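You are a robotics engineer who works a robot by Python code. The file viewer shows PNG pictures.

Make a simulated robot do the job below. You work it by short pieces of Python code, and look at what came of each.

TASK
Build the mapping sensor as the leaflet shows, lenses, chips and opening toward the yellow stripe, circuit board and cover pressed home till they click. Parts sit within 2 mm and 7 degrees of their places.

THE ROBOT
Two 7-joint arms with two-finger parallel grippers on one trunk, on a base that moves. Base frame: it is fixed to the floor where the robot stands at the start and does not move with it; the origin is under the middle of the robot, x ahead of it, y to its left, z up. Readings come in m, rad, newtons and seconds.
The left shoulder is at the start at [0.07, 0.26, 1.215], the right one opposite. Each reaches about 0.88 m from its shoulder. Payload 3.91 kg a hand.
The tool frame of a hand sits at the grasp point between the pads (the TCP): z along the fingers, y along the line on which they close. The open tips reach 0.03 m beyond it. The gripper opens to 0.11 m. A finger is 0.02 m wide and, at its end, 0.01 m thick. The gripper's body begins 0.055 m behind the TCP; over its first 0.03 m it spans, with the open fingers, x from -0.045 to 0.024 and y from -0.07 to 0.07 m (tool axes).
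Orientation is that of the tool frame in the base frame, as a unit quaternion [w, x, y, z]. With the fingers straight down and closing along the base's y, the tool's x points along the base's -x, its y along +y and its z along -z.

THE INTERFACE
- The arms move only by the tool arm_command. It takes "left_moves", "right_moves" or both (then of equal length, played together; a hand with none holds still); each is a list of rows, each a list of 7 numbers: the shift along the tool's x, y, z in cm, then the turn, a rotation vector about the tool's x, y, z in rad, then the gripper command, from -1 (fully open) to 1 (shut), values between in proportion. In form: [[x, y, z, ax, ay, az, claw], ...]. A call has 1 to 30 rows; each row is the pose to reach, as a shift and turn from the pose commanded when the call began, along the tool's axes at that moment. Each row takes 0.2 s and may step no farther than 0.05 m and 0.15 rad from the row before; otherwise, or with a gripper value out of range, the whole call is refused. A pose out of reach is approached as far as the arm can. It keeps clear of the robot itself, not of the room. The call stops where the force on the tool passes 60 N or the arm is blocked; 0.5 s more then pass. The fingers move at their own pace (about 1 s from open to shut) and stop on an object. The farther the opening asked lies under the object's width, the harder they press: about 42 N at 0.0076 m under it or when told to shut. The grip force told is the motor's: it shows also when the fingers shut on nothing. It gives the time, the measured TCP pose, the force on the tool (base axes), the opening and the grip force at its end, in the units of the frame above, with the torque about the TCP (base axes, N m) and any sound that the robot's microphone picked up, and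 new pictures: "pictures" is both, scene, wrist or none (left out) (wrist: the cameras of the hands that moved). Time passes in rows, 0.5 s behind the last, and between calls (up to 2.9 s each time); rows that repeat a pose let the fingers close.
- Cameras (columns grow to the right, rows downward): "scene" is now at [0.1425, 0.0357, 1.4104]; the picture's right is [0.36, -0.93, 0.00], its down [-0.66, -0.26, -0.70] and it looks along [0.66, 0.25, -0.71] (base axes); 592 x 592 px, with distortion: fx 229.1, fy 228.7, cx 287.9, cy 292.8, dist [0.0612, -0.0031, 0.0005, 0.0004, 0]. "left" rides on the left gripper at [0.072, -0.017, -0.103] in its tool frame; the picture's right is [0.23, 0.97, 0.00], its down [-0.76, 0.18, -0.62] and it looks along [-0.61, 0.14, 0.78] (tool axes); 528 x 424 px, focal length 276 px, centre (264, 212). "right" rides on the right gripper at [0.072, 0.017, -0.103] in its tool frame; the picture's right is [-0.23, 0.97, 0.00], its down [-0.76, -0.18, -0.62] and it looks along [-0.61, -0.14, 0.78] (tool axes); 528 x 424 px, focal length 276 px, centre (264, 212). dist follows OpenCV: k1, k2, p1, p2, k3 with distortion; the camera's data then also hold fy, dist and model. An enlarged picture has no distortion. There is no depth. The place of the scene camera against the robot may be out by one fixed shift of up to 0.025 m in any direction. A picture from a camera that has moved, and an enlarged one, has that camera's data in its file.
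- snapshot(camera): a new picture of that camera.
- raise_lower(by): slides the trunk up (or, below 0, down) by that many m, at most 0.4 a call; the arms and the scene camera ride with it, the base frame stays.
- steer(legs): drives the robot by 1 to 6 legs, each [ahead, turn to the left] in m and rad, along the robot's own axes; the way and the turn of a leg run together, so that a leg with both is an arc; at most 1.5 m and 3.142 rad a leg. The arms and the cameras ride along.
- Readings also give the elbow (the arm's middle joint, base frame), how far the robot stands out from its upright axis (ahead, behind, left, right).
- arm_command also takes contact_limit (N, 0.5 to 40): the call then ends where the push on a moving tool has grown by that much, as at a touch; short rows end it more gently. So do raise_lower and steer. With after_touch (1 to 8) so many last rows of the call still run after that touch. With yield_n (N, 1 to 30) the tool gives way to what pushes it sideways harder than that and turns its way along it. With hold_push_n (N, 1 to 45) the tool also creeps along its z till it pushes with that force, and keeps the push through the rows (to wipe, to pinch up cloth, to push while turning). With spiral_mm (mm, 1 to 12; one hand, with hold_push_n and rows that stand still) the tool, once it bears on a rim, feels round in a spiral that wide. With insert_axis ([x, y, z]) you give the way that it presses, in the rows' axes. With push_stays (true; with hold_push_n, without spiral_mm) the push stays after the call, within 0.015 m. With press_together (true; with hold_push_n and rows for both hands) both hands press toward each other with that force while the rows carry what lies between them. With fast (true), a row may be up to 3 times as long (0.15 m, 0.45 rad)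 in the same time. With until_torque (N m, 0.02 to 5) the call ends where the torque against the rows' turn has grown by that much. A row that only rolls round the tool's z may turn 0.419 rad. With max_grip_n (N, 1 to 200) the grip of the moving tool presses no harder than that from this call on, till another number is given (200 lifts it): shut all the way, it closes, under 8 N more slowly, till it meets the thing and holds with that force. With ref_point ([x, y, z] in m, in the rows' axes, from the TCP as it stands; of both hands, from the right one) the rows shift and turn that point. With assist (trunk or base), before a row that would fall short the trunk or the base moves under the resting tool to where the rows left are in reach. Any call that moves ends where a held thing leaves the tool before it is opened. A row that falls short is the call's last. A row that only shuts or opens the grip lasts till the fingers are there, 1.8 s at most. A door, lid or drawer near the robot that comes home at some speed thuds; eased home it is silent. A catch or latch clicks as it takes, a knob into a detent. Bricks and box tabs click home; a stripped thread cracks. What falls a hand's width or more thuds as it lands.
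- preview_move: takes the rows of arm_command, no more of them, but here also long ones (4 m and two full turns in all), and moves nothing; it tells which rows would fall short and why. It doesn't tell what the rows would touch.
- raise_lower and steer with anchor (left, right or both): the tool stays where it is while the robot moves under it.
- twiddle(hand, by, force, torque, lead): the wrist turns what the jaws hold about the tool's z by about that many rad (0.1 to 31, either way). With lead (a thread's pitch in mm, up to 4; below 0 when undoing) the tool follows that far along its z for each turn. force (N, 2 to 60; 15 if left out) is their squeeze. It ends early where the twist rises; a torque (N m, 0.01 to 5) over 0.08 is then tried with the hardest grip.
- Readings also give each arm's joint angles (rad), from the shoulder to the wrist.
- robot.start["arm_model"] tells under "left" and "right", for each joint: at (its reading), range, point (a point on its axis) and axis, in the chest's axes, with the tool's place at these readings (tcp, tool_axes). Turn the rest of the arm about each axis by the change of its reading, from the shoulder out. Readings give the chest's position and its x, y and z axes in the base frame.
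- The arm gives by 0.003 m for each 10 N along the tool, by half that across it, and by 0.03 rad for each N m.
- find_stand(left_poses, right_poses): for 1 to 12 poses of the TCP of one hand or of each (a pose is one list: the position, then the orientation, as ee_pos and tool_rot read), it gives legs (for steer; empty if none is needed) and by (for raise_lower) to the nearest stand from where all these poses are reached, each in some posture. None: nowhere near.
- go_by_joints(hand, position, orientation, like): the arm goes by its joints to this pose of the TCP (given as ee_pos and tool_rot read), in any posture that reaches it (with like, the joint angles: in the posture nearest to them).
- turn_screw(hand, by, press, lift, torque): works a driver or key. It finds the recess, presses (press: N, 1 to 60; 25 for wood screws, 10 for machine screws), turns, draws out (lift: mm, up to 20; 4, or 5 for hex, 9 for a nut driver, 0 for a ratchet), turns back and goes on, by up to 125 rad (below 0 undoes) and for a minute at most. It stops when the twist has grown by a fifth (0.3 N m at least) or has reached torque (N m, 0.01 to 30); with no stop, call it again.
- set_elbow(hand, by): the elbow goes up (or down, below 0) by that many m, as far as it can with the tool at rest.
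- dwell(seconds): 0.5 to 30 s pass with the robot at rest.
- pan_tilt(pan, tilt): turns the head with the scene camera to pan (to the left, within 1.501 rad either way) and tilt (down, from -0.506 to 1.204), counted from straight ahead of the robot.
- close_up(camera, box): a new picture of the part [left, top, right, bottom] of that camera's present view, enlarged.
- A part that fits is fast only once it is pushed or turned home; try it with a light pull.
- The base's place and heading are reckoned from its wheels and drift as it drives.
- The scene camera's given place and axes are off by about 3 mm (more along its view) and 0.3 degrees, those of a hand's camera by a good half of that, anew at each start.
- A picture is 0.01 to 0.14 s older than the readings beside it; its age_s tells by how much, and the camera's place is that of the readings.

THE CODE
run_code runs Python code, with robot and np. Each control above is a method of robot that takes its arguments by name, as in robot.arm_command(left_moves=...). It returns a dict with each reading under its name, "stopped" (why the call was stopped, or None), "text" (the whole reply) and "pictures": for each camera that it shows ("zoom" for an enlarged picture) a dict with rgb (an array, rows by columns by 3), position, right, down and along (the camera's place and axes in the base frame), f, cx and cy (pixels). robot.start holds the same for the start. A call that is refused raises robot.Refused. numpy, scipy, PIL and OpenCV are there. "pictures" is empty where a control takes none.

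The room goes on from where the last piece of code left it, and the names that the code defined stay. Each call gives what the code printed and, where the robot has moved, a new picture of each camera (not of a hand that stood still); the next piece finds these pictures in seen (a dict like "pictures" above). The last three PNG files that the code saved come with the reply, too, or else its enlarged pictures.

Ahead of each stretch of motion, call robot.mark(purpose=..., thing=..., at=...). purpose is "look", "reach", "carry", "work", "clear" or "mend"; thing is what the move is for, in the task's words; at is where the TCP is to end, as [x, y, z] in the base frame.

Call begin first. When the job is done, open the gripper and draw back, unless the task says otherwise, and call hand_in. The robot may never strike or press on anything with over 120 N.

Request:
begin()

```text
The code runs in /workdir/runs/start0.
t: 0.0
left_ee_pos: [0.5256, 0.3535, 1.2329]
left_tool_rot: [0.0, 0.0, 1.0, 0.0]
left_contact_force: [-0.2, -0.6, 0.4]
left_torque: [0.0, 0.0, -0.03]
left_grip_width: 0.1099
left_grip_force: 0.1
left_joint angles: [2.508, 0.524, -2.346, 1.503, -1.459, 0.782, 2.274]
left_elbow: [0.2898, 0.4312, 1.4758]
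right_ee_pos: [0.3798, -0.0719, 1.1332]
right_tool_rot: [0.0, 0.0, 1.0, 0.0]
right_contact_force: [-0.7, -0.6, -0.1]
right_torque: [-0.03, -0.01, 0.0]
right_grip_width: 0.1099
right_grip_force: 0.1
right_joint angles: [2.068, 0.227, -1.478, 2.147, -1.459, 0.515, -2.74]
right_elbow: [0.3971, -0.3161, 1.3959]
trunk travel left (down, up): [-0.725, 0.215]
robot x, y, heading: [-0.0008, -0.0013, 0.0]
stands out: [0.579, 0.284, 0.514, 0.382]
chest position: [0.001, 0.0007, 1.2152]
chest axes: [[1.0, 0.0, -0.0002], [0.0, 1.0, -0.0001], [0.0002, 0.0001, 1.0]]
head pan, tilt: [0.368, 0.789]
at 0 s; pictures: scene, right, left
```

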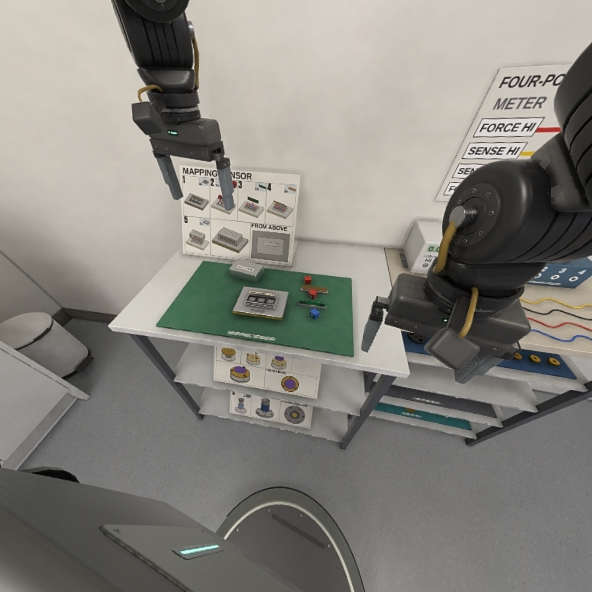

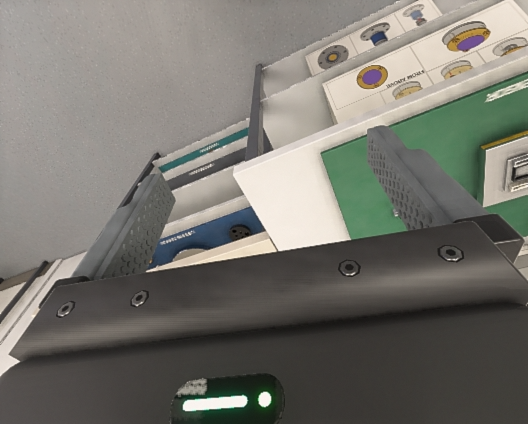

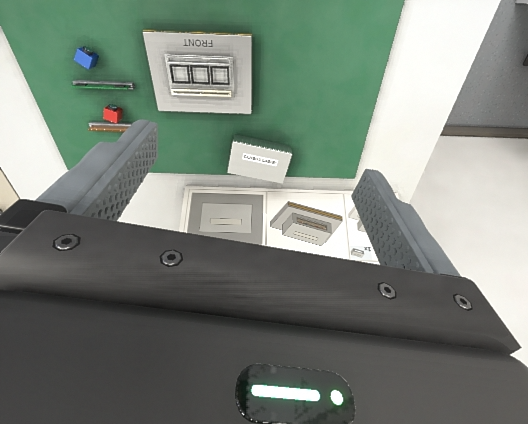

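```python
import numpy as np
from PIL import Image
print(robot.start.keys())
print(robot.start.get("arm_model"))
def save(r,name,key=None):
    p=r["pictures"]
    k=key or list(p.keys())[0]
    Image.fromarray(p[k]["rgb"]).save(name)
    return p[k]
r=robot.close_up(camera="scene",box=[175,160,305,270]); z1=save(r,"leaf.png"); print({k:v for k,v in z1.items() if k!="rgb"}, z1["rgb"].shape)
r=robot.close_up(camera="scene",box=[220,250,340,350]); z2=save(r,"parts.png")
r=robot.close_up(camera="left",box=[50,10,310,200]); z3=save(r,"leftz.png")
```

```text
dict_keys(['stopped', 'text', 't', 'left_ee_pos', 'left_tool_rot', 'left_contact_force', 'left_torque', 'left_grip_width', 'left_grip_force', 'left_joint angles', 'left_elbow', 'right_ee_pos', 'right_tool_rot', 'right_contact_force', 'right_torque', 'right_grip_width', 'right_grip_force', 'right_joint angles', 'right_elbow', 'trunk travel left (down, up)', 'robot x, y, heading', 'stands out', 'chest position', 'chest axes', 'head pan, tilt', 'pictures', 'arm_model'])
{'left': {'at': [2.50821, 0.52412, -2.34607, 1.50325, -1.45997, 0.78226, 2.27451], 'range': [[-1.15192, 2.96706], [-0.40143, 2.56563], [-2.56563, 2.56563], [0.03491, 2.51327], [-1.46608, 1.46608], [-2.00713, 2.00713], [-3.00197, 3.00197]], 'point': [[0.0698, 0.1877, 0.0001], [0.0698, 0.26, 0.0001], [0.1279, 0.3168, 0.0794], [0.2877, 0.4302, 0.2603], [0.4896, 0.3116, 0.264], [0.5249, 0.3533, 0.209], [0.5249, 0.3533, 0.154]], 'axis': [[0.0, -1.0, -0.0001], [-0.8062, -0.0001, 0.5917], [-0.5123, -0.5004, -0.698], [0.3686, 0.606, -0.7049], [-0.4587, -0.541, -0.7049], [-0.7628, 0.6466, 0.0001], [0.0, -0.0001, 1.0]], 'slides': [False, False, False, False, False, False, False], 'tcp': [0.5249, 0.3533, 0.019], 'tool_axes': [[-1.0, -0.0005, 0.0], [-0.0005, 1.0, 0.0001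], [0.0, 0.0001, -1.0]]}, 'right': {'at': [2.06891, 0.22602, -1.47847, 2.14658, -1.45997, 0.51522, -2.73929], 'range': [[-1.15192, 2.96706], [-0.40143, 2.56563], [-2.56563, 2.56563], [0.03491, 2.51327], [-1.46608, 1.46608], [-2.00713, 2.00713], [-3.00197, 3.00197]], 'point': [[0.0698, -0.1879, 0.0001], [0.0698, -0.2603, 0.0001], [0.167, -0.2857, 0.0529], [0.3984, -0.315, 0.1821], [0.3447, -0.0873, 0.1751], [0.3799, -0.0723, 0.1076], [0.3799, -0.0723, 0.0526]], 'axis': [[0.0, -1.0, -0.0001], [0.478, 0.0001, -0.8784], [0.856, -0.2242, 0.4658], [-0.4941, -0.0899, 0.8648], [0.8008, 0.3403, 0.4929], [-0.3912, 0.9203, 0.0001], [0.0001, 0.0002, -1.0]], 'slides': [False, False, False, False, False, False, False], 'tcp': [0.3799, -0.0723, -0.0824], 'tool_axes': [[-1.0, 0.0003, -0.0001], [0.0003, 1.0, 0.0002], [0.0001, 0.0002, -1.0]]}}
{'position': array([0.1425, 0.0357, 1.4104]), 'right': array([ 0.3599, -0.933 ,  0.    ]), 'down': array([-0.662 , -0.2554, -0.7046]), 'along': array([ 0.6574,  0.2535, -0.7096]), 'f': 1056.5, 'cx': 513.1, 'cy': 648.8, 'age_s': 0.051} (592, 592, 3)
at 0 s; pictures: leaf.png, parts.png, leftz.png
```

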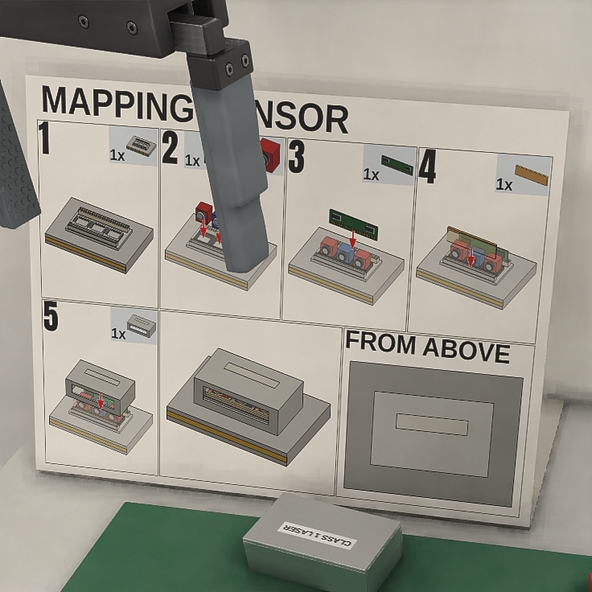

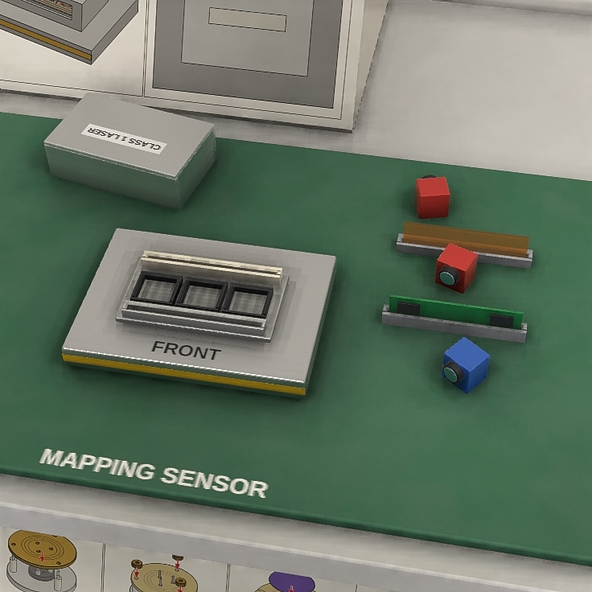

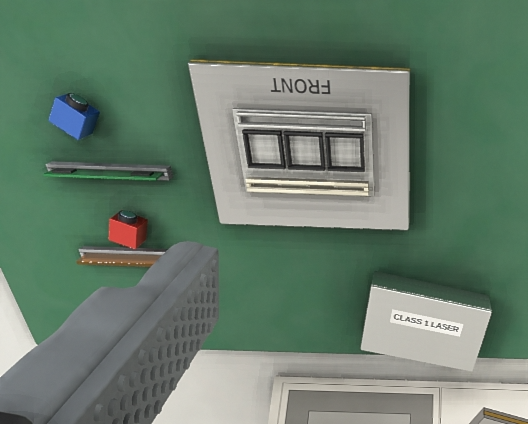

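```python
r=robot.close_up(camera="scene",box=[180,180,240,240]); z=save(r,"l1.png")
r=robot.close_up(camera="scene",box=[235,180,300,245]); z=save(r,"l2.png")
r=robot.close_up(camera="scene",box=[180,210,255,265]); z=save(r,"l3.png")
```

```text
at 0 s; pictures: l1.png, l2.png, l3.png
```

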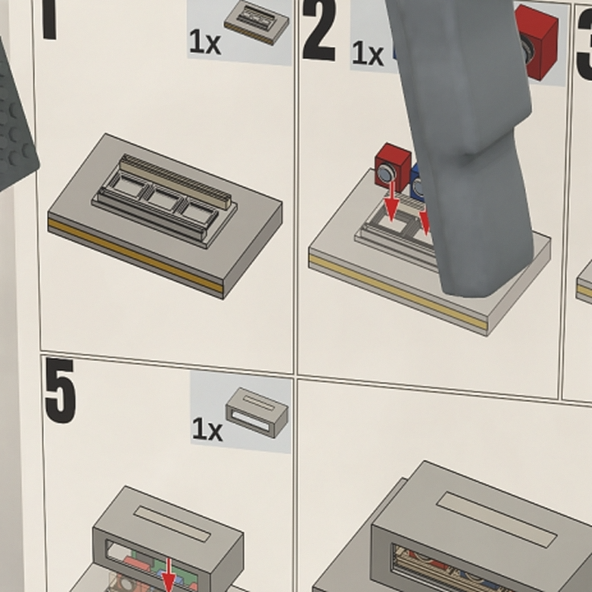

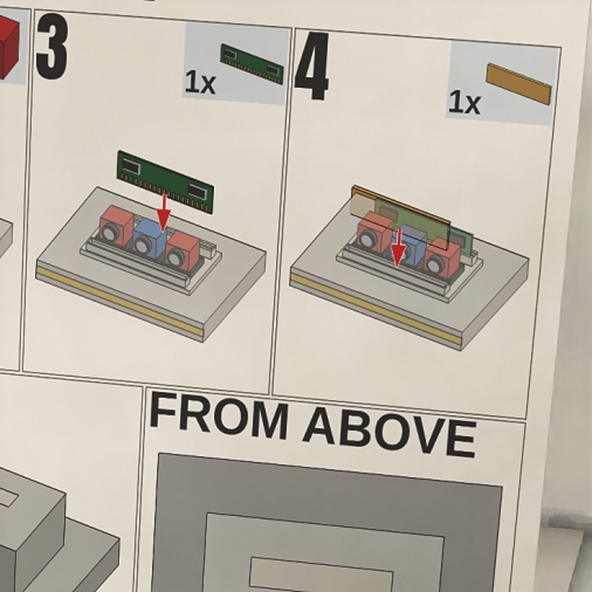

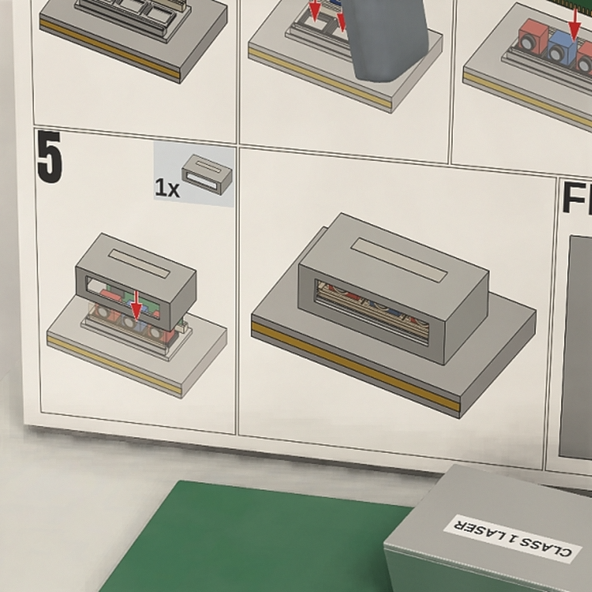

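```python
r=robot.close_up(camera="scene",box=[228,275,293,325]); zb=save(r,"s_base.png")
r=robot.close_up(camera="scene",box=[285,270,340,325]); zp=save(r,"s_parts.png")
r=robot.close_up(camera="scene",box=[222,248,272,290]); zc=save(r,"s_cover.png")
for z in (zb,zp,zc): print({k:v for k,v in z.items() if k!="rgb"}, z["rgb"].shape)
print({k:v for k,v in robot.start["pictures"]["left"].items() if k!="rgb"})
print({k:v for k,v in robot.start["pictures"]["right"].items() if k!="rgb"})
print({k:v for k,v in robot.start["pictures"]["scene"].items() if k!="rgb"})
```

```text
{'position': array([0.1425, 0.0357, 1.4104]), 'right': array([ 0.3599, -0.933 ,  0.    ]), 'down': array([-0.662 , -0.2554, -0.7046]), 'along': array([ 0.6574,  0.2535, -0.7096]), 'f': 2094.2, 'cx': 544.9, 'cy': 230.4, 'age_s': 0.051} (592, 592, 3)
{'position': array([0.1425, 0.0357, 1.4104]), 'right': array([ 0.3599, -0.933 ,  0.    ]), 'down': array([-0.662 , -0.2554, -0.7046]), 'along': array([ 0.6574,  0.2535, -0.7096]), 'f': 2464.6, 'cx': 32.5, 'cy': 245.6, 'age_s': 0.051} (592, 592, 3)
{'position': array([0.1425, 0.0357, 1.4104]), 'right': array([ 0.3599, -0.933 ,  0.    ]), 'down': array([-0.662 , -0.2554, -0.7046]), 'along': array([ 0.6574,  0.2535, -0.7096]), 'f': 2726.7, 'cx': 780.7, 'cy': 579.1, 'age_s': 0.051} (592, 592, 3)
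{'position': array([0.4544, 0.3357, 1.3374]), 'right': array([-2.281e-01,  9.736e-01,  1.000e-04]), 'down': array([0.7616, 0.1783, 0.6231]), 'along': array([ 0.6066,  0.1421, -0.7822]), 'f': 275.8, 'cx': 264.0, 'cy': 212.0, 'age_s': 0.037}
{'position': array([ 0.3067, -0.0565,  1.2349]), 'right': array([2.266e-01, 9.740e-01, 5.000e-04]), 'down': array([ 0.7622, -0.1776,  0.6225]), 'along': array([ 0.6065, -0.1407, -0.7826]), 'f': 275.8, 'cx': 264.0, 'cy': 212.0, 'age_s': 0.052}
{'position': array([0.1425, 0.0357, 1.4104]), 'right': array([ 0.3599, -0.933 ,  0.    ]), 'down': array([-0.662 , -0.2554, -0.7046]), 'along': array([ 0.6574,  0.2535, -0.7096]), 'f': 229.1, 'cx': 287.9, 'cy': 292.8, 'fy': 228.7, 'dist': array([ 0.0612, -0.0031,  0.0005,  0.0004,  0.    ]), 'model': 'radial', 'age_s': 0.051}
at 0 s; pictures: s_base.png, s_parts.png, s_cover.png
```

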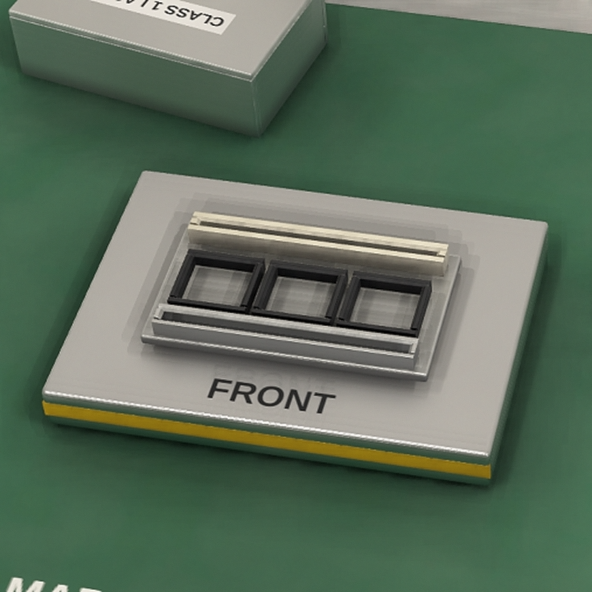

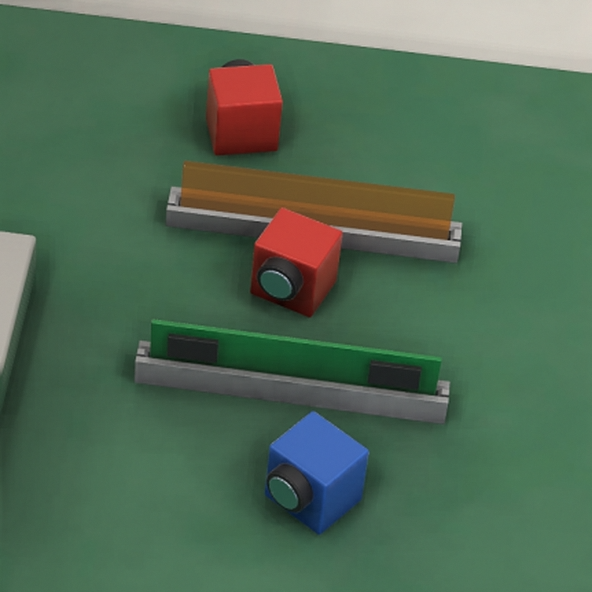

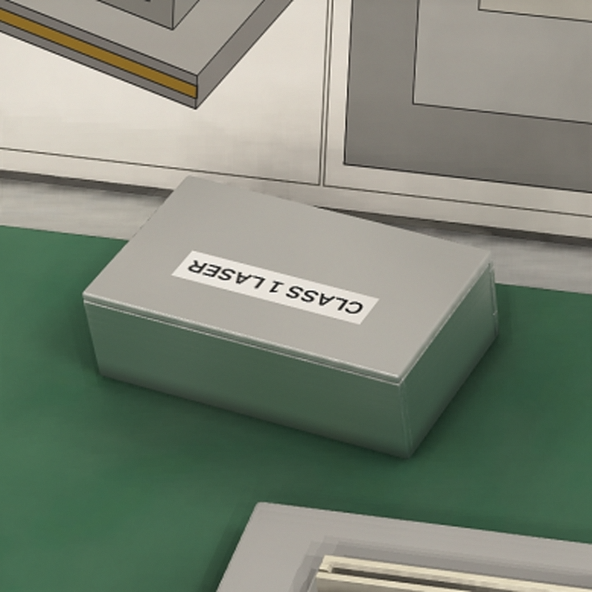

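```python
r=robot.close_up(camera="left",box=[135,20,265,125]); lb=save(r,"l_base.png")
r=robot.close_up(camera="left",box=[60,40,170,140]); lp=save(r,"l_parts.png")
r=robot.close_up(camera="left",box=[215,125,305,197]); lc=save(r,"l_cover.png")
for z in (lb,lp,lc): print({k:v for k,v in z.items() if k!="rgb"}, z["rgb"].shape)
```

```text
{'position': array([0.4544, 0.3357, 1.3374]), 'right': array([-2.281e-01,  9.736e-01,  1.000e-04]), 'down': array([0.7616, 0.1783, 0.6231]), 'along': array([ 0.6066,  0.1421, -0.7822]), 'f': 1113.8, 'cx': 522.4, 'cy': 775.3, 'age_s': 0.037} (424, 528, 3)
{'position': array([0.4544, 0.3357, 1.3374]), 'right': array([-2.281e-01,  9.736e-01,  1.000e-04]), 'down': array([0.7616, 0.1783, 0.6231]), 'along': array([ 0.6066,  0.1421, -0.7822]), 'f': 1169.5, 'cx': 895.8, 'cy': 729.3, 'age_s': 0.037} (424, 528, 3)
{'position': array([0.4544, 0.3357, 1.3374]), 'right': array([-2.281e-01,  9.736e-01,  1.000e-04]), 'down': array([0.7616, 0.1783, 0.6231]), 'along': array([ 0.6066,  0.1421, -0.7822]), 'f': 1618.1, 'cx': 287.5, 'cy': 511.2, 'age_s': 0.037} (424, 528, 3)
at 0 s; pictures: l_base.png, l_parts.png, l_cover.png
```

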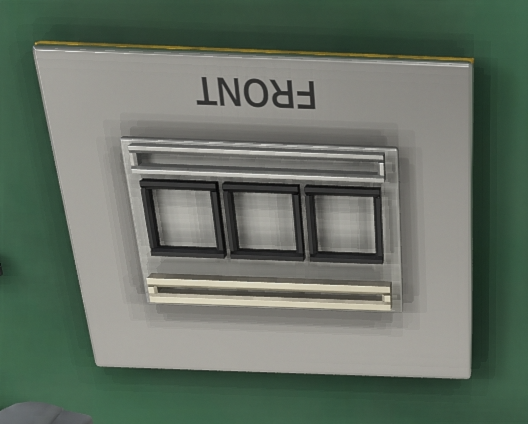

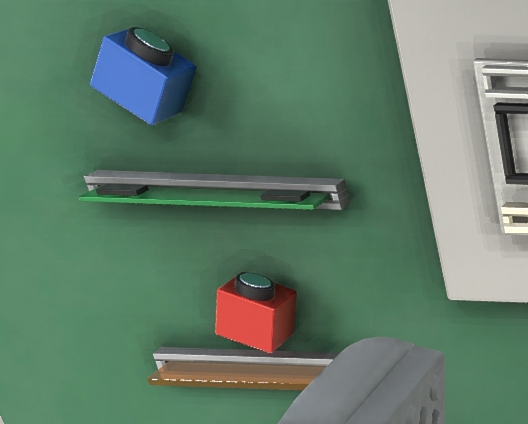

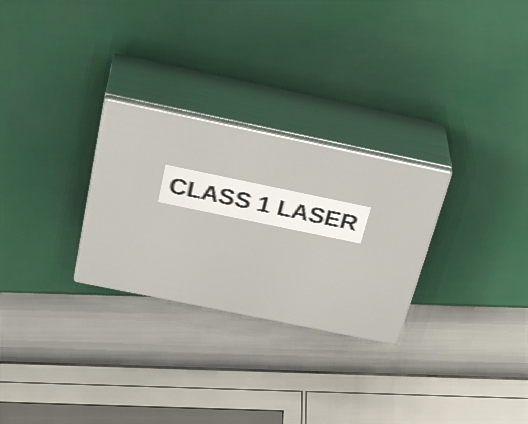

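```python
import cv2
from scipy.spatial.transform import Rotation as Rot
from scipy.optimize import least_squares
np.set_printoptions(precision=4,suppress=True,linewidth=150)
def ray(c,u,v):
    d=np.array(c["along"])+np.array(c["right"])*(u-c["cx"])/c["f"]+np.array(c["down"])*(v-c["cy"])/c["f"]
    return np.array(c["position"],float),d/np.linalg.norm(d)
def onz(c,u,v,z):
    o,d=ray(c,u,v); return o+d*(z-o[2])/d[2]
def tri(*obs):
    A=np.zeros((3,3));b=np.zeros(3);rs=[]
    for c,u,v in obs:
        o,d=ray(c,u,v);M=np.eye(3)-np.outer(d,d);A+=M;b+=M@o;rs.append((o,M))
    p=np.linalg.solve(A,b)
    return p,[float(np.linalg.norm(M@(p-o))) for o,M in rs]
def proj(c,p):
    q=np.asarray(p,float)-np.array(c["position"])
    z=q@np.array(c["along"])
    return np.stack([c["cx"]+c["f"]*(q@np.array(c["right"]))/z,c["cy"]+c["f"]*(q@np.array(c["down"]))/z],-1)
for n,s,l in [("FL",(42,391),(474,62)),("FR",(490,456),(33,47)),("BR",(547,222),(96,366)),("BL",(144,171),(470,378))]:
    print(n,tri((zb,*s),(lb,*l)))
r=robot.close_up(camera="right",box=[448,115,528,225]); rb=save(r,"r_base.png")
print({k:v for k,v in rb.items() if k!="rgb"}, rb["rgb"].shape)
r=robot.close_up(camera="right",box=[220,90,420,250]); rc=save(r,"r_corner.png")
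```

```text
FL (array([0.4959, 0.336 , 0.9011]), [0.008210207995292944, 0.008210207995292828])
FR (array([0.5246, 0.194 , 0.9007]), [0.008272738707301148, 0.008272738707301181])
BR (array([0.6249, 0.2143, 0.9038]), [0.008043711256545186, 0.0080437112565449])
BL (array([0.5974, 0.3551, 0.9026]), [0.008249680646769222, 0.008249680646769321])
{'position': array([ 0.3067, -0.0565,  1.2349]), 'right': array([0.2266, 0.974 , 0.0005]), 'down': array([ 0.7622, -0.1776,  0.6225]), 'along': array([ 0.6065, -0.1407, -0.7826]), 'f': 1063.1, 'cx': -489.6, 'cy': 373.9, 'age_s': 0.052} (424, 528, 3)
at 0 s; pictures: r_base.png, r_corner.png
```

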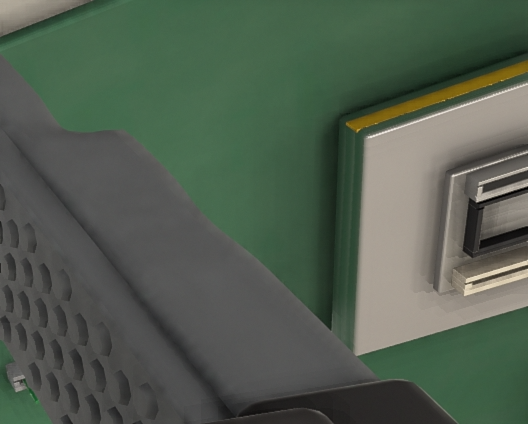

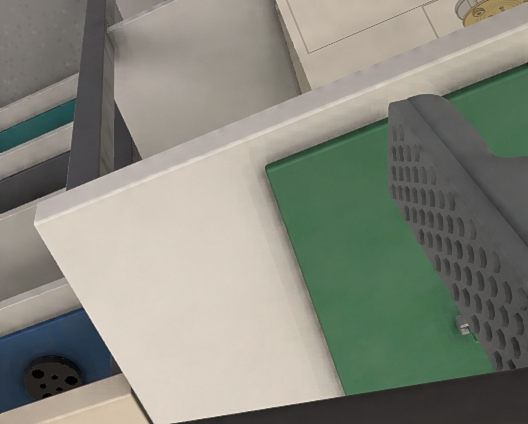

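```python
print("FR",tri((rb,362,133),(lb,33,47)))
print("BR",tri((rb,355,355),(lb,96,366)))
def shifted(c,s):
    d=dict(c); d["position"]=np.array(c["position"])+s; return d
def res(s):
    out=[]
    for n,sp,l,rr in [("FL",(42,391),(474,62),None),("FR",(490,456),(33,47),(362,133)),("BR",(547,222),(96,366),(355,355)),("BL",(144,171),(470,378),None)]:
        obs=[(shifted(zb,s),*sp),(lb,*l)]+([(rb,*rr)] if rr else [])
        p,e=tri(*obs)
        for c,u,v in obs: out+=list((proj(c,p)-[u,v])/c["f"]*1000)
    return np.array(out+list(s*10))
sol=least_squares(res,np.zeros(3)); S=sol.x; print(S,sol.fun)
for n,sp,l in [("FL",(42,391),(474,62)),("FR",(490,456),(33,47)),("BR",(547,222),(96,366)),("BL",(144,171),(470,378))]:
    print(n,tri((shifted(zb,S),*sp),(lb,*l)))
```

```text
FR (array([0.53  , 0.1888, 0.9015]), [0.001013539263425544, 0.0010135392634254003])
BR (array([0.631 , 0.2092, 0.9035]), [0.0011118020710462245, 0.0011118020710461807])
[ 0.0146 -0.0085 -0.0002] [ 0.0804  0.0275 -0.0319 -0.1018  0.3894  0.5988  1.5084 -2.2858 -0.372   3.3278  0.0358 -0.2057  1.413  -2.3775 -1.3572  2.4737  0.3153 -0.0951
  0.3011 -0.3845  0.1464 -0.0848 -0.0018]
FL (array([0.5016, 0.3304, 0.9046]), [7.2914670656894914e-06, 7.291467065595698e-06])
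FR (array([0.5304, 0.1889, 0.9023]), [0.0004533615310248824, 0.00045336153102496385])
BR (array([0.6317, 0.2089, 0.9031]), [0.0006139016323348625, 0.0006139016323347213])
BL (array([0.6036, 0.35  , 0.9035]), [0.0002021617788092719, 0.0002021617788090201])
at 0 s; pictures: none, as the robot has not moved
```

```python
ZB,ZP,ZC=shifted(zb,S),shifted(zp,S),shifted(zc,S)
def T(n,*o):
    p,e=tri(*o); print(n,p,np.round(np.array(e)*1000,1)); return p
print("cover top")
c1=T("nearL",(ZC,83,293),(lc,452,169)); c2=T("nearR",(ZC,399,379),(lc,104,97)); c3=T("farR",(ZC,494,250),(lc,74,281)); c4=T("farL",(ZC,187,175),(lc,397,343))
T("nearR bottom",(ZC,411,458),(lc,113,54)); T("nearL bottom",(ZC,100,376),(lc,446,124))
print(np.linalg.norm(c1-c2),np.linalg.norm(c2-c3),np.linalg.norm(c3-c4),np.linalg.norm(c4-c1))
print("blue")
b1=T("back-left?",(ZP,314,411),(lp,153,125)); b2=T("right",(ZP,368,453),(lp,90,84)); b3=T("front",(ZP,323,486),(lp,104,37)); b4=T("left",(ZP,270,446),(lp,166,76))
print(np.linalg.norm(b1-b2),np.linalg.norm(b2-b3),np.linalg.norm(b3-b4),np.linalg.norm(b4-b1))
print("red1")
r1=T("bl",(ZP,283,208),(lp,272,352)); r2=T("br",(ZP,342,231),(lp,215,334)); r3=T("fr",(ZP,317,266),(lp,217,290)); r4=T("fl",(ZP,255,243),(lp,276,309))
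print(np.linalg.norm(r1-r2),np.linalg.norm(r2-r3),np.linalg.norm(r3-r4),np.linalg.norm(r4-r1))
print("pcb")
p1=T("L",(ZP,152,321),(lp,316,207)); p2=T("R",(ZP,441,359),(lp,80,198)); print(np.linalg.norm(p1-p2))
print("filter")
f2=T("R",(ZP,454,195),(lp,148,381))
print(onz(ZP,184,163,f2[2]))
print("inner")
T("plate FL",(ZB,141,337),(lb,398,148));T("plate FR",(ZB,427,376),(lb,121,138));T("plate BR",(ZB,461,255),(lb,146,303))
T("sock FL",(ZB,188,226),(lb,391,289));T("sock FR",(ZB,446,259),(lb,147,278));T("sock BR",(ZB,448,244),(lb,149,302));T("sock BL",(ZB,193,211),(lb,391,311))
T("slot FL",(ZB,152,320),(lb,385,152));T("slot FR",(ZB,415,355),(lb,129,144));T("slot BR",(ZB,419,339),(lb,133,171));T("slot BL",(ZB,158,304),(lb,386,178))
```

```text
cover top
nearL [0.6481 0.4288 0.9184] [0.1 0.1]
nearR [0.6499 0.3297 0.9161] [0.3 0.3]
farR [0.7103 0.3299 0.9161] [0.3 0.3]
farL [0.708  0.4295 0.9179] [0. 0.]
nearR bottom [0.6502 0.3295 0.8862] [0.1 0.1]
nearL bottom [0.649  0.4301 0.8863] [0.1 0.1]
0.09923825318156727 0.06041761751229025 0.09969359106579471 0.0599103847223128
blue
back-left? [0.5941 0.1136 0.9052] [0.5 0.5]
right [0.5855 0.0958 0.9052] [0.9 0.9]
front [0.5696 0.1035 0.9063] [1.1 1.1]
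left [0.5772 0.1207 0.9064] [0.7 0.7]
0.01981033386225009 0.0176748078150087 0.018870673608771215 0.018370029116490244
red1
bl [0.6664 0.1447 0.905 ] [0.2 0.2]
br [0.6632 0.1255 0.9058] [0.7 0.7]
fr [0.6461 0.1282 0.9063] [0.5 0.5]
fl [0.649  0.1479 0.9055] [0.2 0.2]
0.019465935903184024 0.017335463284054872 0.019854262859084315 0.01771752257999857
pcb
L [0.6084 0.1652 0.9066] [0.3 0.3]
R [0.6237 0.0861 0.9066] [0.5 0.5]
0.08052694576644688
filter
R [0.6877 0.0988 0.9072] [0.4 0.4]
[0.6717 0.1773 0.9072]
inner
plate FL [0.5312 0.3105 0.9076] [0.4 0.4]
plate FR [0.5498 0.2184 0.9067] [0.3 0.3]
plate BR [0.602  0.2284 0.9081] [0.5 0.5]
sock FL [0.5746 0.3156 0.9156] [0.2 0.2]
sock FR [0.5914 0.2297 0.9152] [0.3 0.3]
sock BR [0.5987 0.2313 0.9155] [0.6 0.6]
sock BL [0.5818 0.3171 0.9159] [0.6 0.6]
slot FL [0.5323 0.3065 0.9157] [0.2 0.2]
slot FR [0.5498 0.2227 0.9145] [0.3 0.3]
slot BR [0.5575 0.2243 0.9138] [0.2 0.2]
slot BL [0.5399 0.3082 0.9152] [0.1 0.1]
at 0 s; pictures: none, as the robot has not moved
```

```python
r=robot.close_up(camera="left",box=[160,46,248,106]); lb2=save(r,"l_base2.png")
r=robot.close_up(camera="scene",box=[296,272,330,306]); zr=save(r,"s_red.png"); ZR=shifted(zr,S)
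r=robot.close_up(camera="left",box=[160,160,400,270]); ll=save(r,"l_leaf.png")
Z1=shifted(z1,S)
for n,u,v in [("BL",210,67),("BR",273,64),("FR",282,101),("FL",214,106)]:
    print("red2",n,onz(ZP,u,v,0.906))
print("leaflet bottom",onz(Z1,36,470,0.884),onz(Z1,530,528,0.884))
```

```text
red2 BL [0.7171 0.184  0.906 ]
red2 BR [0.7255 0.1662 0.906 ]
red2 FR [0.71   0.1585 0.906 ]
red2 FL [0.7003 0.1772 0.906 ]
leaflet bottom [0.6981 0.6673 0.884 ] [0.7752 0.2512 0.884 ]
at 0 s; pictures: l_base2.png, s_red.png, l_leaf.png
```

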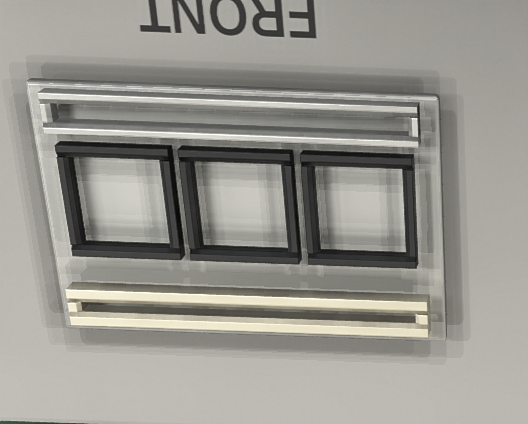

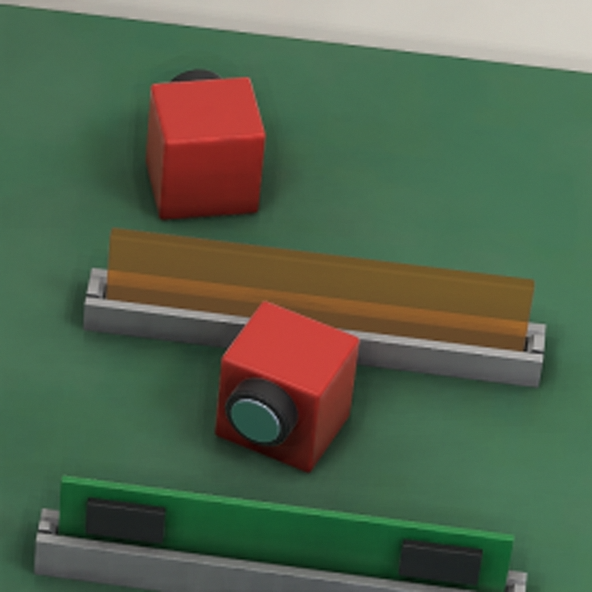

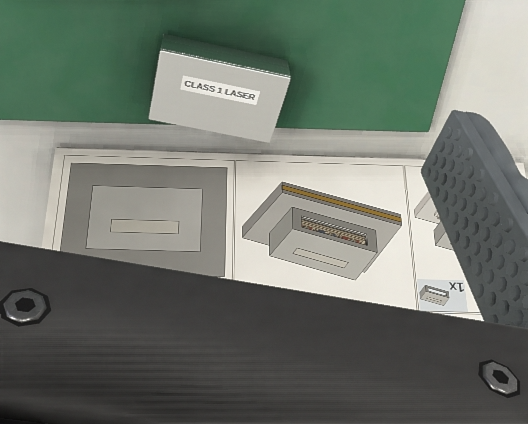

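```python
from scipy.interpolate import PchipInterpolator
R0=np.diag([-1.,1,-1])
def Ryaw(deg): return Rot.from_euler("z",deg,degrees=True).as_matrix()@R0
def q2R(q): return Rot.from_quat([q[1],q[2],q[3],q[0]]).as_matrix()
def R2q(R):
    q=Rot.from_matrix(R).as_quat(); return [q[3],q[0],q[1],q[2]]
def claw(w): return float(np.clip(1-2*w/0.11,-1,1))
st={"r":robot.start,"yaw":0.0,"claw":-1.0}
def pose(r=None):
    r=r or st["r"]; return np.array(r["left_ee_pos"],float),q2R(r["left_tool_rot"])
def yaw_of(R,near):
    M=R@R0.T; y=np.degrees(np.arctan2(M[1,0]-M[0,1],M[0,0]+M[1,1])); return y+360*np.round((near-y)/360)
def mkrows(ps,yaws,cls):
    p0,Rc=pose(); y0=yaw_of(Rc,st["yaw"]); rows=[]; prev=np.zeros(3); n=len(ps)
    tilt=Rot.from_matrix(Rc@Ryaw(y0).T).as_rotvec()
    for i,(p,y,c) in enumerate(zip(ps,yaws,cls)):
        Rt=Rot.from_rotvec(tilt*max(0,1-(i+1)/min(n,3))).as_matrix()@Ryaw(y)
        rv=Rot.from_matrix(Rc.T@Rt).as_rotvec(); a=np.linalg.norm(rv)
        if a>1e-6:
            cand=[rv*(a+2*np.pi*k)/a for k in (-1,0,1)]; rv=min(cand,key=lambda v:np.linalg.norm(v-prev))
        prev=rv
        rows.append([float(x) for x in list(Rc.T@(np.array(p)-p0)*100)+list(rv)+[c]])
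    return rows
def plan(way,vmax=0.04,wmax=7.8,rnd=0.03,w=None,nmin=3):
    """way: list of (x,y,z,yaw); corners rounded, eased ends"""
    p0,Rc=pose(); P=np.array([list(p0)+[yaw_of(Rc,st["yaw"])]]+[list(x) for x in way],float)
    pts=[P[0]]
    for i in range(1,len(P)-1):
        a,b,c=P[i-1],P[i],P[i+1]
        la=np.linalg.norm((b-a)[:3]); lc_=np.linalg.norm((c-b)[:3])
        fa=min(0.5,rnd/max(la,1e-6)); fc=min(0.5,rnd/max(lc_,1e-6))
        s=b+(a-b)*fa; e=b+(c-b)*fc
        for t in np.linspace(0,1,12): pts.append((1-t)**2*s+2*t*(1-t)*b+t*t*e)
    pts.append(P[-1]); pts=np.array(pts); d=np.diff(pts,axis=0)
    cost=np.maximum(np.linalg.norm(d[:,:3],axis=1)/vmax,np.abs(d[:,3])/wmax)+1e-9
    s=np.r_[0,np.cumsum(cost)]; L=s[-1]
    for n in range(nmin,200):
        v=np.minimum(1,np.minimum(np.arange(1,n+1),np.arange(n,0,-1))/2.5)
        if v.sum()>=L: break
    t=np.cumsum(v)/v.sum()*L
    Q=np.stack([np.interp(t,s,pts[:,k]) for k in range(4)],1)
    c1_=st["claw"] if w is None else claw(w)
    cls=[st["claw"]+(c1_-st["claw"])*min(1,(i+1)/max(1,0.7*n)) for i in range(n)]
    return Q,cls
LOG=[]
def show(r):
    p,R=pose(r); M=R@Ryaw(yaw_of(R,st["yaw"])).T
    print("t",r["t"],"stop:",r["stopped"],"pos",p,"yaw %.2f"%yaw_of(R,st["yaw"]),"tilt",np.round(np.degrees(Rot.from_matrix(M).as_rotvec()[:2]),2),"F",r["left_contact_force"],"T",r["left_torque"],"w",r["left_grip_width"],"gf",r["left_grip_force"],"q",r["left_joint angles"])
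    extra=[l for l in r["text"].split("\n") if not any(l.startswith(k) for k in ("t:","left_","right_","trunk travel","robot x","stands out","chest","head pan"))]
    print("   ",extra)
def run(Q,cls,**kw):
    rows=mkrows(Q[:,:3],Q[:,3],cls)
    r=robot.arm_command(left_moves=rows,**kw)
    st["r"]=r; st["yaw"]=yaw_of(pose(r)[1],Q[-1,3]); st["claw"]=cls[-1]; LOG.append(r); show(r); return r
def go(way,w=None,vmax=0.04,wmax=7.8,rnd=0.03,nmin=3,**kw):
    Q,cls=plan(way,vmax,wmax,rnd,w,nmin); assert len(Q)<=30,len(Q)
    return run(Q,cls,**kw)
def prev(way):
    ps=[];ys=[];y=st["yaw"];p=pose()[0]
    for w_ in way:
        k=max(1,int(np.ceil(abs(w_[3]-y)/80)))
        for j in range(1,k+1):
            ps.append(p+(np.array(w_[:3])-p)*j/k); ys.append(y+(w_[3]-y)*j/k)
        p=np.array(w_[:3]);y=w_[3]
    r=robot.preview_move(left_moves=mkrows(ps,ys,[st["claw"]]*len(ps))); print(len(ps),r["text"]); return r
r=prev([(0.656,0.1365,0.99,-8.4),(0.656,0.1365,0.925,-8.4),(0.656,0.1365,0.99,-8.4),(0.57,0.243,0.99,11),(0.57,0.243,0.945,11),(0.57,0.243,0.99,11),(0.713,0.1715,0.99,25),(0.713,0.1715,0.925,25),(0.713,0.1715,0.99,25),(0.56,0.296,0.99,-169),(0.56,0.296,0.945,-169),(0.56,0.296,0.99,-169),(0.58,0.108,0.99,-114),(0.58,0.108,0.925,-114),(0.58,0.108,0.99,-114),(0.565,0.27,0.99,-79),(0.565,0.27,0.945,-79)])
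print(r.keys())
r=prev([(0.68,0.38,1.0,90),(0.68,0.38,0.925,90),(0.68,0.38,1.0,90),(0.565,0.27,1.0,-79),(0.565,0.27,0.94,-79)])
r=prev([(0.68,0.38,1.0,-90),(0.68,0.38,0.925,-90),(0.68,0.38,1.0,-90),(0.565,0.27,1.0,-259),(0.565,0.27,0.94,-259)])
```

```text
19 left hand would fall short: row 7, 8, 9 (row 7: joint 3 at its end (1 is at the shoulder); short by 0.008 m and 0.017 rad; another posture of the arm reaches the last pose; with assist the robot looks for a place from which the rows are in reach)
dict_keys(['stopped', 'text', 'left hand would fall short', 'pictures'])
8 left hand would fall short: row 2, 3, 4, 5 (row 2: joint 5, 7 at its end (1 is at the shoulder); short by 0.124 m and 0.698 rad; another posture of the arm reaches the last pose; with assist the robot looks for a place from which the rows are in reach)
8 every row is in reach
at 0 s; pictures: scene
```

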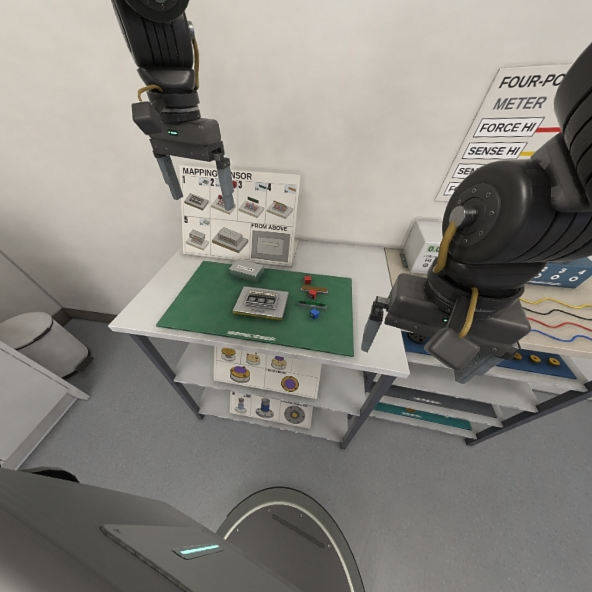

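```python
AM=robot.start["arm_model"]["left"]; chest=np.array(robot.start["chest position"])
def fk(q):
    R=np.eye(3);t=np.zeros(3)
    for i in range(7):
        Ri=Rot.from_rotvec(np.array(AM["axis"][i])/np.linalg.norm(AM["axis"][i])*(q[i]-AM["at"][i])).as_matrix(); pi=np.array(AM["point"][i])
        t=t+R@(pi-Ri@pi); R=R@Ri
    return R@np.array(AM["tcp"])+t, R@np.array(AM["tool_axes"]).T
lo,hi=np.array(AM["range"]).T
def ikm(p,yaw,off,q0):
    Rt=Ryaw(yaw)
    def f(q):
        a,R=fk(q); m=np.minimum(q-lo,hi-q)
        return np.r_[(a+chest+off-p)*100,Rot.from_matrix(R@Rt.T).as_rotvec()*30,0.3*np.exp(-m/0.15)]
    s=least_squares(f,np.clip(q0,lo+1e-3,hi-1e-3),bounds=(lo,hi)); return s.x,np.linalg.norm(s.fun[:3])*10,np.minimum(s.x-lo,hi-s.x).min()
PS=[(0.656,0.1365,0.99,-8.4),(0.656,0.1365,0.925,-8.4),(0.57,0.243,0.945,11),(0.713,0.1715,0.99,25),(0.713,0.1715,0.925,25),(0.63,0.25,0.99,-70),(0.56,0.296,0.945,-169),(0.58,0.108,0.925,-114),(0.565,0.27,0.945,-79),(0.68,0.138,0.98,11),(0.68,0.38,0.925,-90),(0.6,0.3,1.0,-170),(0.565,0.27,0.94,-259)]
for off in ([0,0,0],[0,0,0.06],[0,0,0.12],[0,0,-0.06],[0.08,0,0],[0.08,0,0.06]):
    q=np.array(AM["at"]); out=[]
    for p in PS:
        q,e,m=ikm(np.array(p[:3]),p[3],np.array(off),q); out.append("%.1f/%.2f"%(e,m))
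    print(off,out)
r=robot.find_stand(left_poses=[list(p[:3])+[float(x) for x in R2q(Ryaw(p[3]))] for p in PS[:12]]); print(r["text"])
r=prev([(0.713,0.1715,0.97,25),(0.713,0.1715,0.925,25)])
r=prev([(0.713,0.1715,0.97,-65),(0.713,0.1715,0.925,-65)])
r=prev([(0.713,0.1715,0.97,-155),(0.713,0.1715,0.925,-155)])
```

```text
[0, 0, 0] ['0.0/0.32', '0.0/0.35', '0.0/0.15', '3.1/0.00', '2.9/0.00', '0.0/0.33', '0.0/0.36', '0.0/0.41', '0.0/0.37', '0.0/0.27', '0.0/0.28', '0.0/0.32', '0.0/0.37']
[0, 0, 0.06] ['0.0/0.35', '0.0/0.36', '0.0/0.20', '2.8/0.00', '6.5/0.00', '0.0/0.36', '0.0/0.39', '0.0/0.42', '0.0/0.40', '0.0/0.30', '0.0/0.31', '0.0/0.35', '0.0/0.40']
[0, 0, 0.12] ['0.0/0.36', '0.0/0.36', '0.0/0.26', '6.0/0.00', '13.9/0.00', '0.0/0.39', '0.0/0.43', '0.0/0.43', '0.0/0.43', '0.0/0.31', '0.0/0.48', '27.8/0.00', '63.0/0.00']
[0, 0, -0.06] ['0.0/0.28', '0.0/0.32', '0.0/0.13', '6.7/0.00', '2.9/0.00', '0.0/0.30', '0.0/0.33', '0.0/0.40', '0.0/0.34', '0.0/0.21', '0.0/0.22', '0.0/0.28', '0.0/0.35']
[0.08, 0, 0] ['0.0/0.29', '0.0/0.31', '6.8/0.00', '0.1/0.07', '0.1/0.10', '0.0/0.36', '0.0/0.36', '0.0/0.44', '0.0/0.37', '0.1/0.11', '0.0/0.34', '0.0/0.33', '0.0/0.37']
[0.08, 0, 0.06] ['0.0/0.31', '0.0/0.36', '0.5/0.00', '0.1/0.10', '0.0/0.16', '0.0/0.38', '0.0/0.38', '0.0/0.44', '0.0/0.39', '0.0/0.14', '0.0/0.38', '0.0/0.36', '0.0/0.40']
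legs: [[0.0, -0.524]]
by: 0.0
2 left hand would fall short: row 1, 2 (row 1: joint 3 at its end (1 is at the shoulder); short by 0.009 m and 0.017 rad; another posture of the arm reaches the last pose; with assist the robot looks for a place from which the rows are in reach)
2 left hand would fall short: row 1, 2 (row 1: joint 3 at its end (1 is at the shoulder); short by 0.009 m and 0.035 rad; another posture of the arm reaches the last pose; with assist the robot looks for a place from which the rows are in reach)
3 left hand would fall short: row 2, 3 (row 2: joint 3 at its end (1 is at the shoulder); short by 0.009 m and 0.052 rad; another posture of the arm reaches the last pose; with assist the robot looks for a place from which the rows are in reach)
at 0 s; pictures: scene
```

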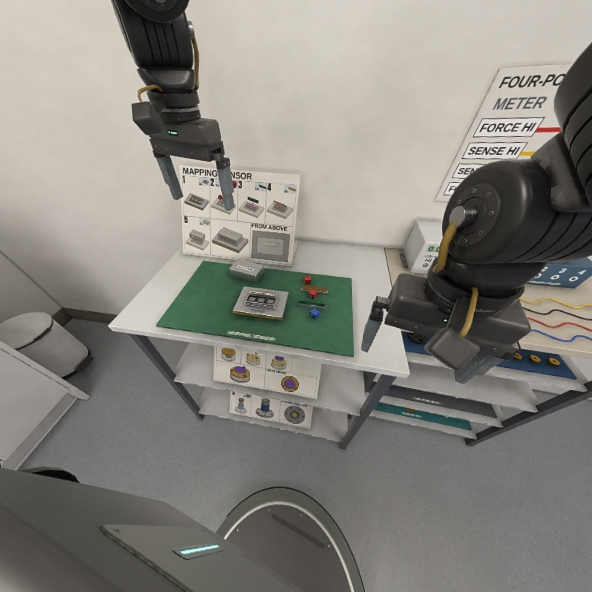

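```python
SEQ=[(0.656,0.1365,0.98,-8.4),(0.656,0.1365,0.925,-8.4),(0.656,0.1365,0.98,-8.4),(0.57,0.243,0.98,11),(0.57,0.243,0.945,11),(0.57,0.243,0.98,11),(0.713,0.1715,0.98,25),(0.713,0.1715,0.925,25),(0.713,0.1715,0.98,25),(0.56,0.296,0.99,-169),(0.56,0.296,0.945,-169),(0.58,0.108,0.98,-114),(0.58,0.108,0.925,-114),(0.565,0.27,0.945,-79),(0.616,0.126,0.925,11),(0.587,0.273,0.95,11),(0.68,0.138,0.925,11),(0.545,0.265,0.98,11),(0.545,0.265,0.945,11),(0.68,0.38,0.925,-90),(0.565,0.27,0.94,-259)]
for dx in (0,0.015,0.03,0.045,0.06):
    print(dx,end=" "); prev([(p[0]-dx,)+p[1:] for p in SEQ])
for off in ([0,0,0],[0.03,0,0],[0.03,0,0.05]):
    q=np.array(AM["at"])
    print(off)
    for p in SEQ:
        q,e,m=ikm(np.array(p[:3]),p[3],np.array(off),q)
        if p[3]>0: print("  ",p,np.round(q,2),"%.1f/%.2f"%(e,m))
sc=shifted(robot.start["pictures"]["scene"],S)
def und(c,u,v):
    K=np.array([[c["f"],0,c["cx"]],[0,c["fy"],c["cy"]],[0,0,1]]); x=cv2.undistortPoints(np.array([[[u,v]]],float),K,np.array(c["dist"]))[0,0]
    return c["cx"]+c["f"]*x[0],c["cy"]+c["f"]*x[1]
print("table corners",onz(sc,*und(sc,109,327),0.884),onz(sc,*und(sc,409,374),0.884),"leg",onz(sc,*und(sc,344,448),0),"robot base front",onz(sc,*und(sc,290,488),0.25))
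```

```text
0 27 left hand would fall short: row 7, 8, 9 (row 7: joint 3 at its end (1 is at the shoulder); short by 0.007 m and 0.017 rad; another posture of the arm reaches the last pose; with assist the robot looks for a place from which the rows are in reach)
0.015 27 every row is in reach
0.03 27 every row is in reach
0.045 27 every row is in reach
0.06 27 left hand would fall short: row 21 (row 21: joint 5, 7 at its end (1 is at the shoulder); short by 0.025 m and 0.0 rad; another posture of the arm reaches the last pose; with assist the robot looks for a place from which the rows are in reach)
[0, 0, 0]
   (0.57, 0.243, 0.98, 11) [ 1.88  0.47 -2.03  1.59 -1.25  0.26  2.86] 0.0/0.14
   (0.57, 0.243, 0.945, 11) [ 1.79  0.48 -2.01  1.57 -1.24  0.2   2.85] 0.0/0.15
   (0.57, 0.243, 0.98, 11) [ 1.88  0.47 -2.03  1.59 -1.25  0.26  2.86] 0.0/0.14
   (0.713, 0.1715, 0.98, 25) [ 1.73 -0.12 -2.57  0.5  -1.1   0.95  2.79] 2.8/0.00
   (0.713, 0.1715, 0.925, 25) [ 1.63 -0.12 -2.57  0.45 -1.03  0.9   2.81] 2.9/0.00
   (0.713, 0.1715, 0.98, 25) [ 1.73 -0.12 -2.57  0.5  -1.1   0.95  2.79] 2.8/0.00
   (0.616, 0.126, 0.925, 11) [ 2.05 -0.32  2.57  2.    0.91 -0.14  3.  ] 135.7/0.00
   (0.587, 0.273, 0.95, 11) [ 2.13 -0.13  2.57  1.92  0.69  0.14  3.  ] 84.0/0.00
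   (0.68, 0.138, 0.925, 11) [ 2.02 -0.27  2.57  1.8   0.85 -0.04  3.  ] 149.4/0.00
   (0.545, 0.265, 0.98, 11) [ 2.23 -0.17  2.57  2.06  0.69  0.14  3.  ] 74.4/0.00
   (0.545, 0.265, 0.945, 11) [ 2.14 -0.16  2.57  2.04  0.7   0.07  3.  ] 74.0/0.00
[0.03, 0, 0]
   (0.57, 0.243, 0.98, 11) [ 1.85  0.53 -1.95  1.73 -1.31  0.2   2.94] 0.1/0.06
   (0.57, 0.243, 0.945, 11) [ 1.77  0.54 -1.93  1.71 -1.29  0.13  2.93] 0.1/0.08
   (0.57, 0.243, 0.98, 11) [ 1.85  0.53 -1.95  1.73 -1.31  0.2   2.94] 0.1/0.06
   (0.713, 0.1715, 0.98, 25) [ 1.78  0.01 -2.24  0.74 -1.25  0.63  2.77] 0.0/0.22
   (0.713, 0.1715, 0.925, 25) [ 1.67  0.01 -2.2   0.68 -1.22  0.54  2.74] 0.0/0.24
   (0.713, 0.1715, 0.98, 25) [ 1.78  0.01 -2.24  0.74 -1.25  0.63  2.77] 0.0/0.22
   (0.616, 0.126, 0.925, 11) [ 2.06 -0.35  2.57  2.08  0.93 -0.17  3.  ] 127.3/0.00
   (0.587, 0.273, 0.95, 11) [ 2.15 -0.14  2.57  2.    0.69  0.1   3.  ] 75.2/0.00
   (0.68, 0.138, 0.925, 11) [ 2.04 -0.28  2.57  1.89  0.87 -0.07  3.  ] 141.3/0.00
   (0.545, 0.265, 0.98, 11) [ 2.25 -0.18  2.57  2.14  0.68  0.1   3.  ] 65.6/0.00
   (0.545, 0.265, 0.945, 11) [ 2.16 -0.18  2.57  2.12  0.7   0.03  3.  ] 65.2/0.00
[0.03, 0, 0.05]
   (0.57, 0.243, 0.98, 11) [ 1.73  0.54 -1.92  1.7  -1.29  0.1   2.92] 0.1/0.08
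   (0.57, 0.243, 0.945, 11) [ 1.65  0.53 -1.91  1.66 -1.27  0.04  2.89] 0.1/0.11
   (0.57, 0.243, 0.98, 11) [ 1.73  0.54 -1.92  1.7  -1.29  0.1   2.92] 0.1/0.08
   (0.713, 0.1715, 0.98, 25) [ 1.68  0.01 -2.2   0.69 -1.23  0.54  2.75] 0.0/0.24
   (0.713, 0.1715, 0.925, 25) [ 1.56 -0.03 -2.2   0.55 -1.19  0.52  2.69] 0.0/0.27
   (0.713, 0.1715, 0.98, 25) [ 1.68  0.01 -2.2   0.69 -1.23  0.54  2.75] 0.0/0.24
   (0.616, 0.126, 0.925, 11) [ 1.94 -0.33  2.57  2.03  0.93 -0.25  3.  ] 127.7/0.00
   (0.587, 0.273, 0.95, 11) [ 2.03 -0.13  2.57  1.96  0.71  0.01  3.  ] 75.9/0.00
   (0.68, 0.138, 0.925, 11) [ 1.93 -0.27  2.57  1.84  0.87 -0.14  3.  ] 141.8/0.00
   (0.545, 0.265, 0.98, 11) [ 2.12 -0.17  2.57  2.11  0.71 -0.    3.  ] 65.3/0.00
   (0.545, 0.265, 0.945, 11) [ 2.03 -0.16  2.57  2.08  0.73 -0.07  3.  ] 66.1/0.00
table corners [0.3454 0.6247 0.884 ] [ 0.4957 -0.1474  0.884 ] leg [ 0.5259 -0.1366  0.    ] robot base front [0.2632 0.0598 0.25  ]
at 0 s; pictures: scene
```

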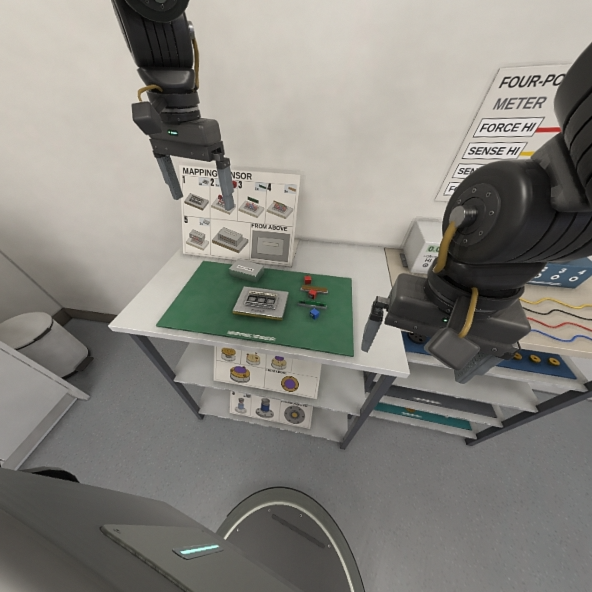

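```python
robot.mark(purpose="reach",thing="red laser",at=[0.556,0.353,1.233])
r=robot.steer(legs=[[0.03,0.0]]); st["r"]=r; show(r); print(r["robot x, y, heading"],r["chest position"])
r=robot.close_up(camera="left",box=[125,0,255,105]); lbB=save(r,"l_base.png")
r=robot.close_up(camera="left",box=[50,20,160,120]); lpB=save(r,"l_parts.png")
print(lbB["position"])
for n,p in [("FL",[0.5016,0.3304,0.9046]),("FR",[0.5304,0.1889,0.9023]),("BR",[0.6317,0.2089,0.9031]),("BL",[0.6036,0.35,0.9035])]: print(n,proj(lbB,p))
print(proj(lpB,[r1,r2,r3,r4]))
```

```text
t 1.6 stop: None pos [0.5529 0.3539 1.2349] yaw 0.11 tilt [ 0.   -0.11] F [-0.6, -0.6, 0.2] T [0.02, -0.05, -0.01] w 0.1099 gf 0.1 q [2.508, 0.524, -2.346, 1.503, -1.461, 0.782, 2.274]
    []
[0.0329, -0.0035, 0.001] [0.0277, 0.0005, 1.2148]
[0.4814 0.3362 1.338 ]
FL [529.5858  37.8253]
FR [68.4304 20.815 ]
BR [135.2831 368.9093]
BL [523.6867 382.7044]
[[305.731  359.8963]
 [247.3597 339.1703]
 [248.548  291.9919]
 [309.5228 313.3316]]
at 2 s; pictures: scene, right, left, l_base.png, l_parts.png
```

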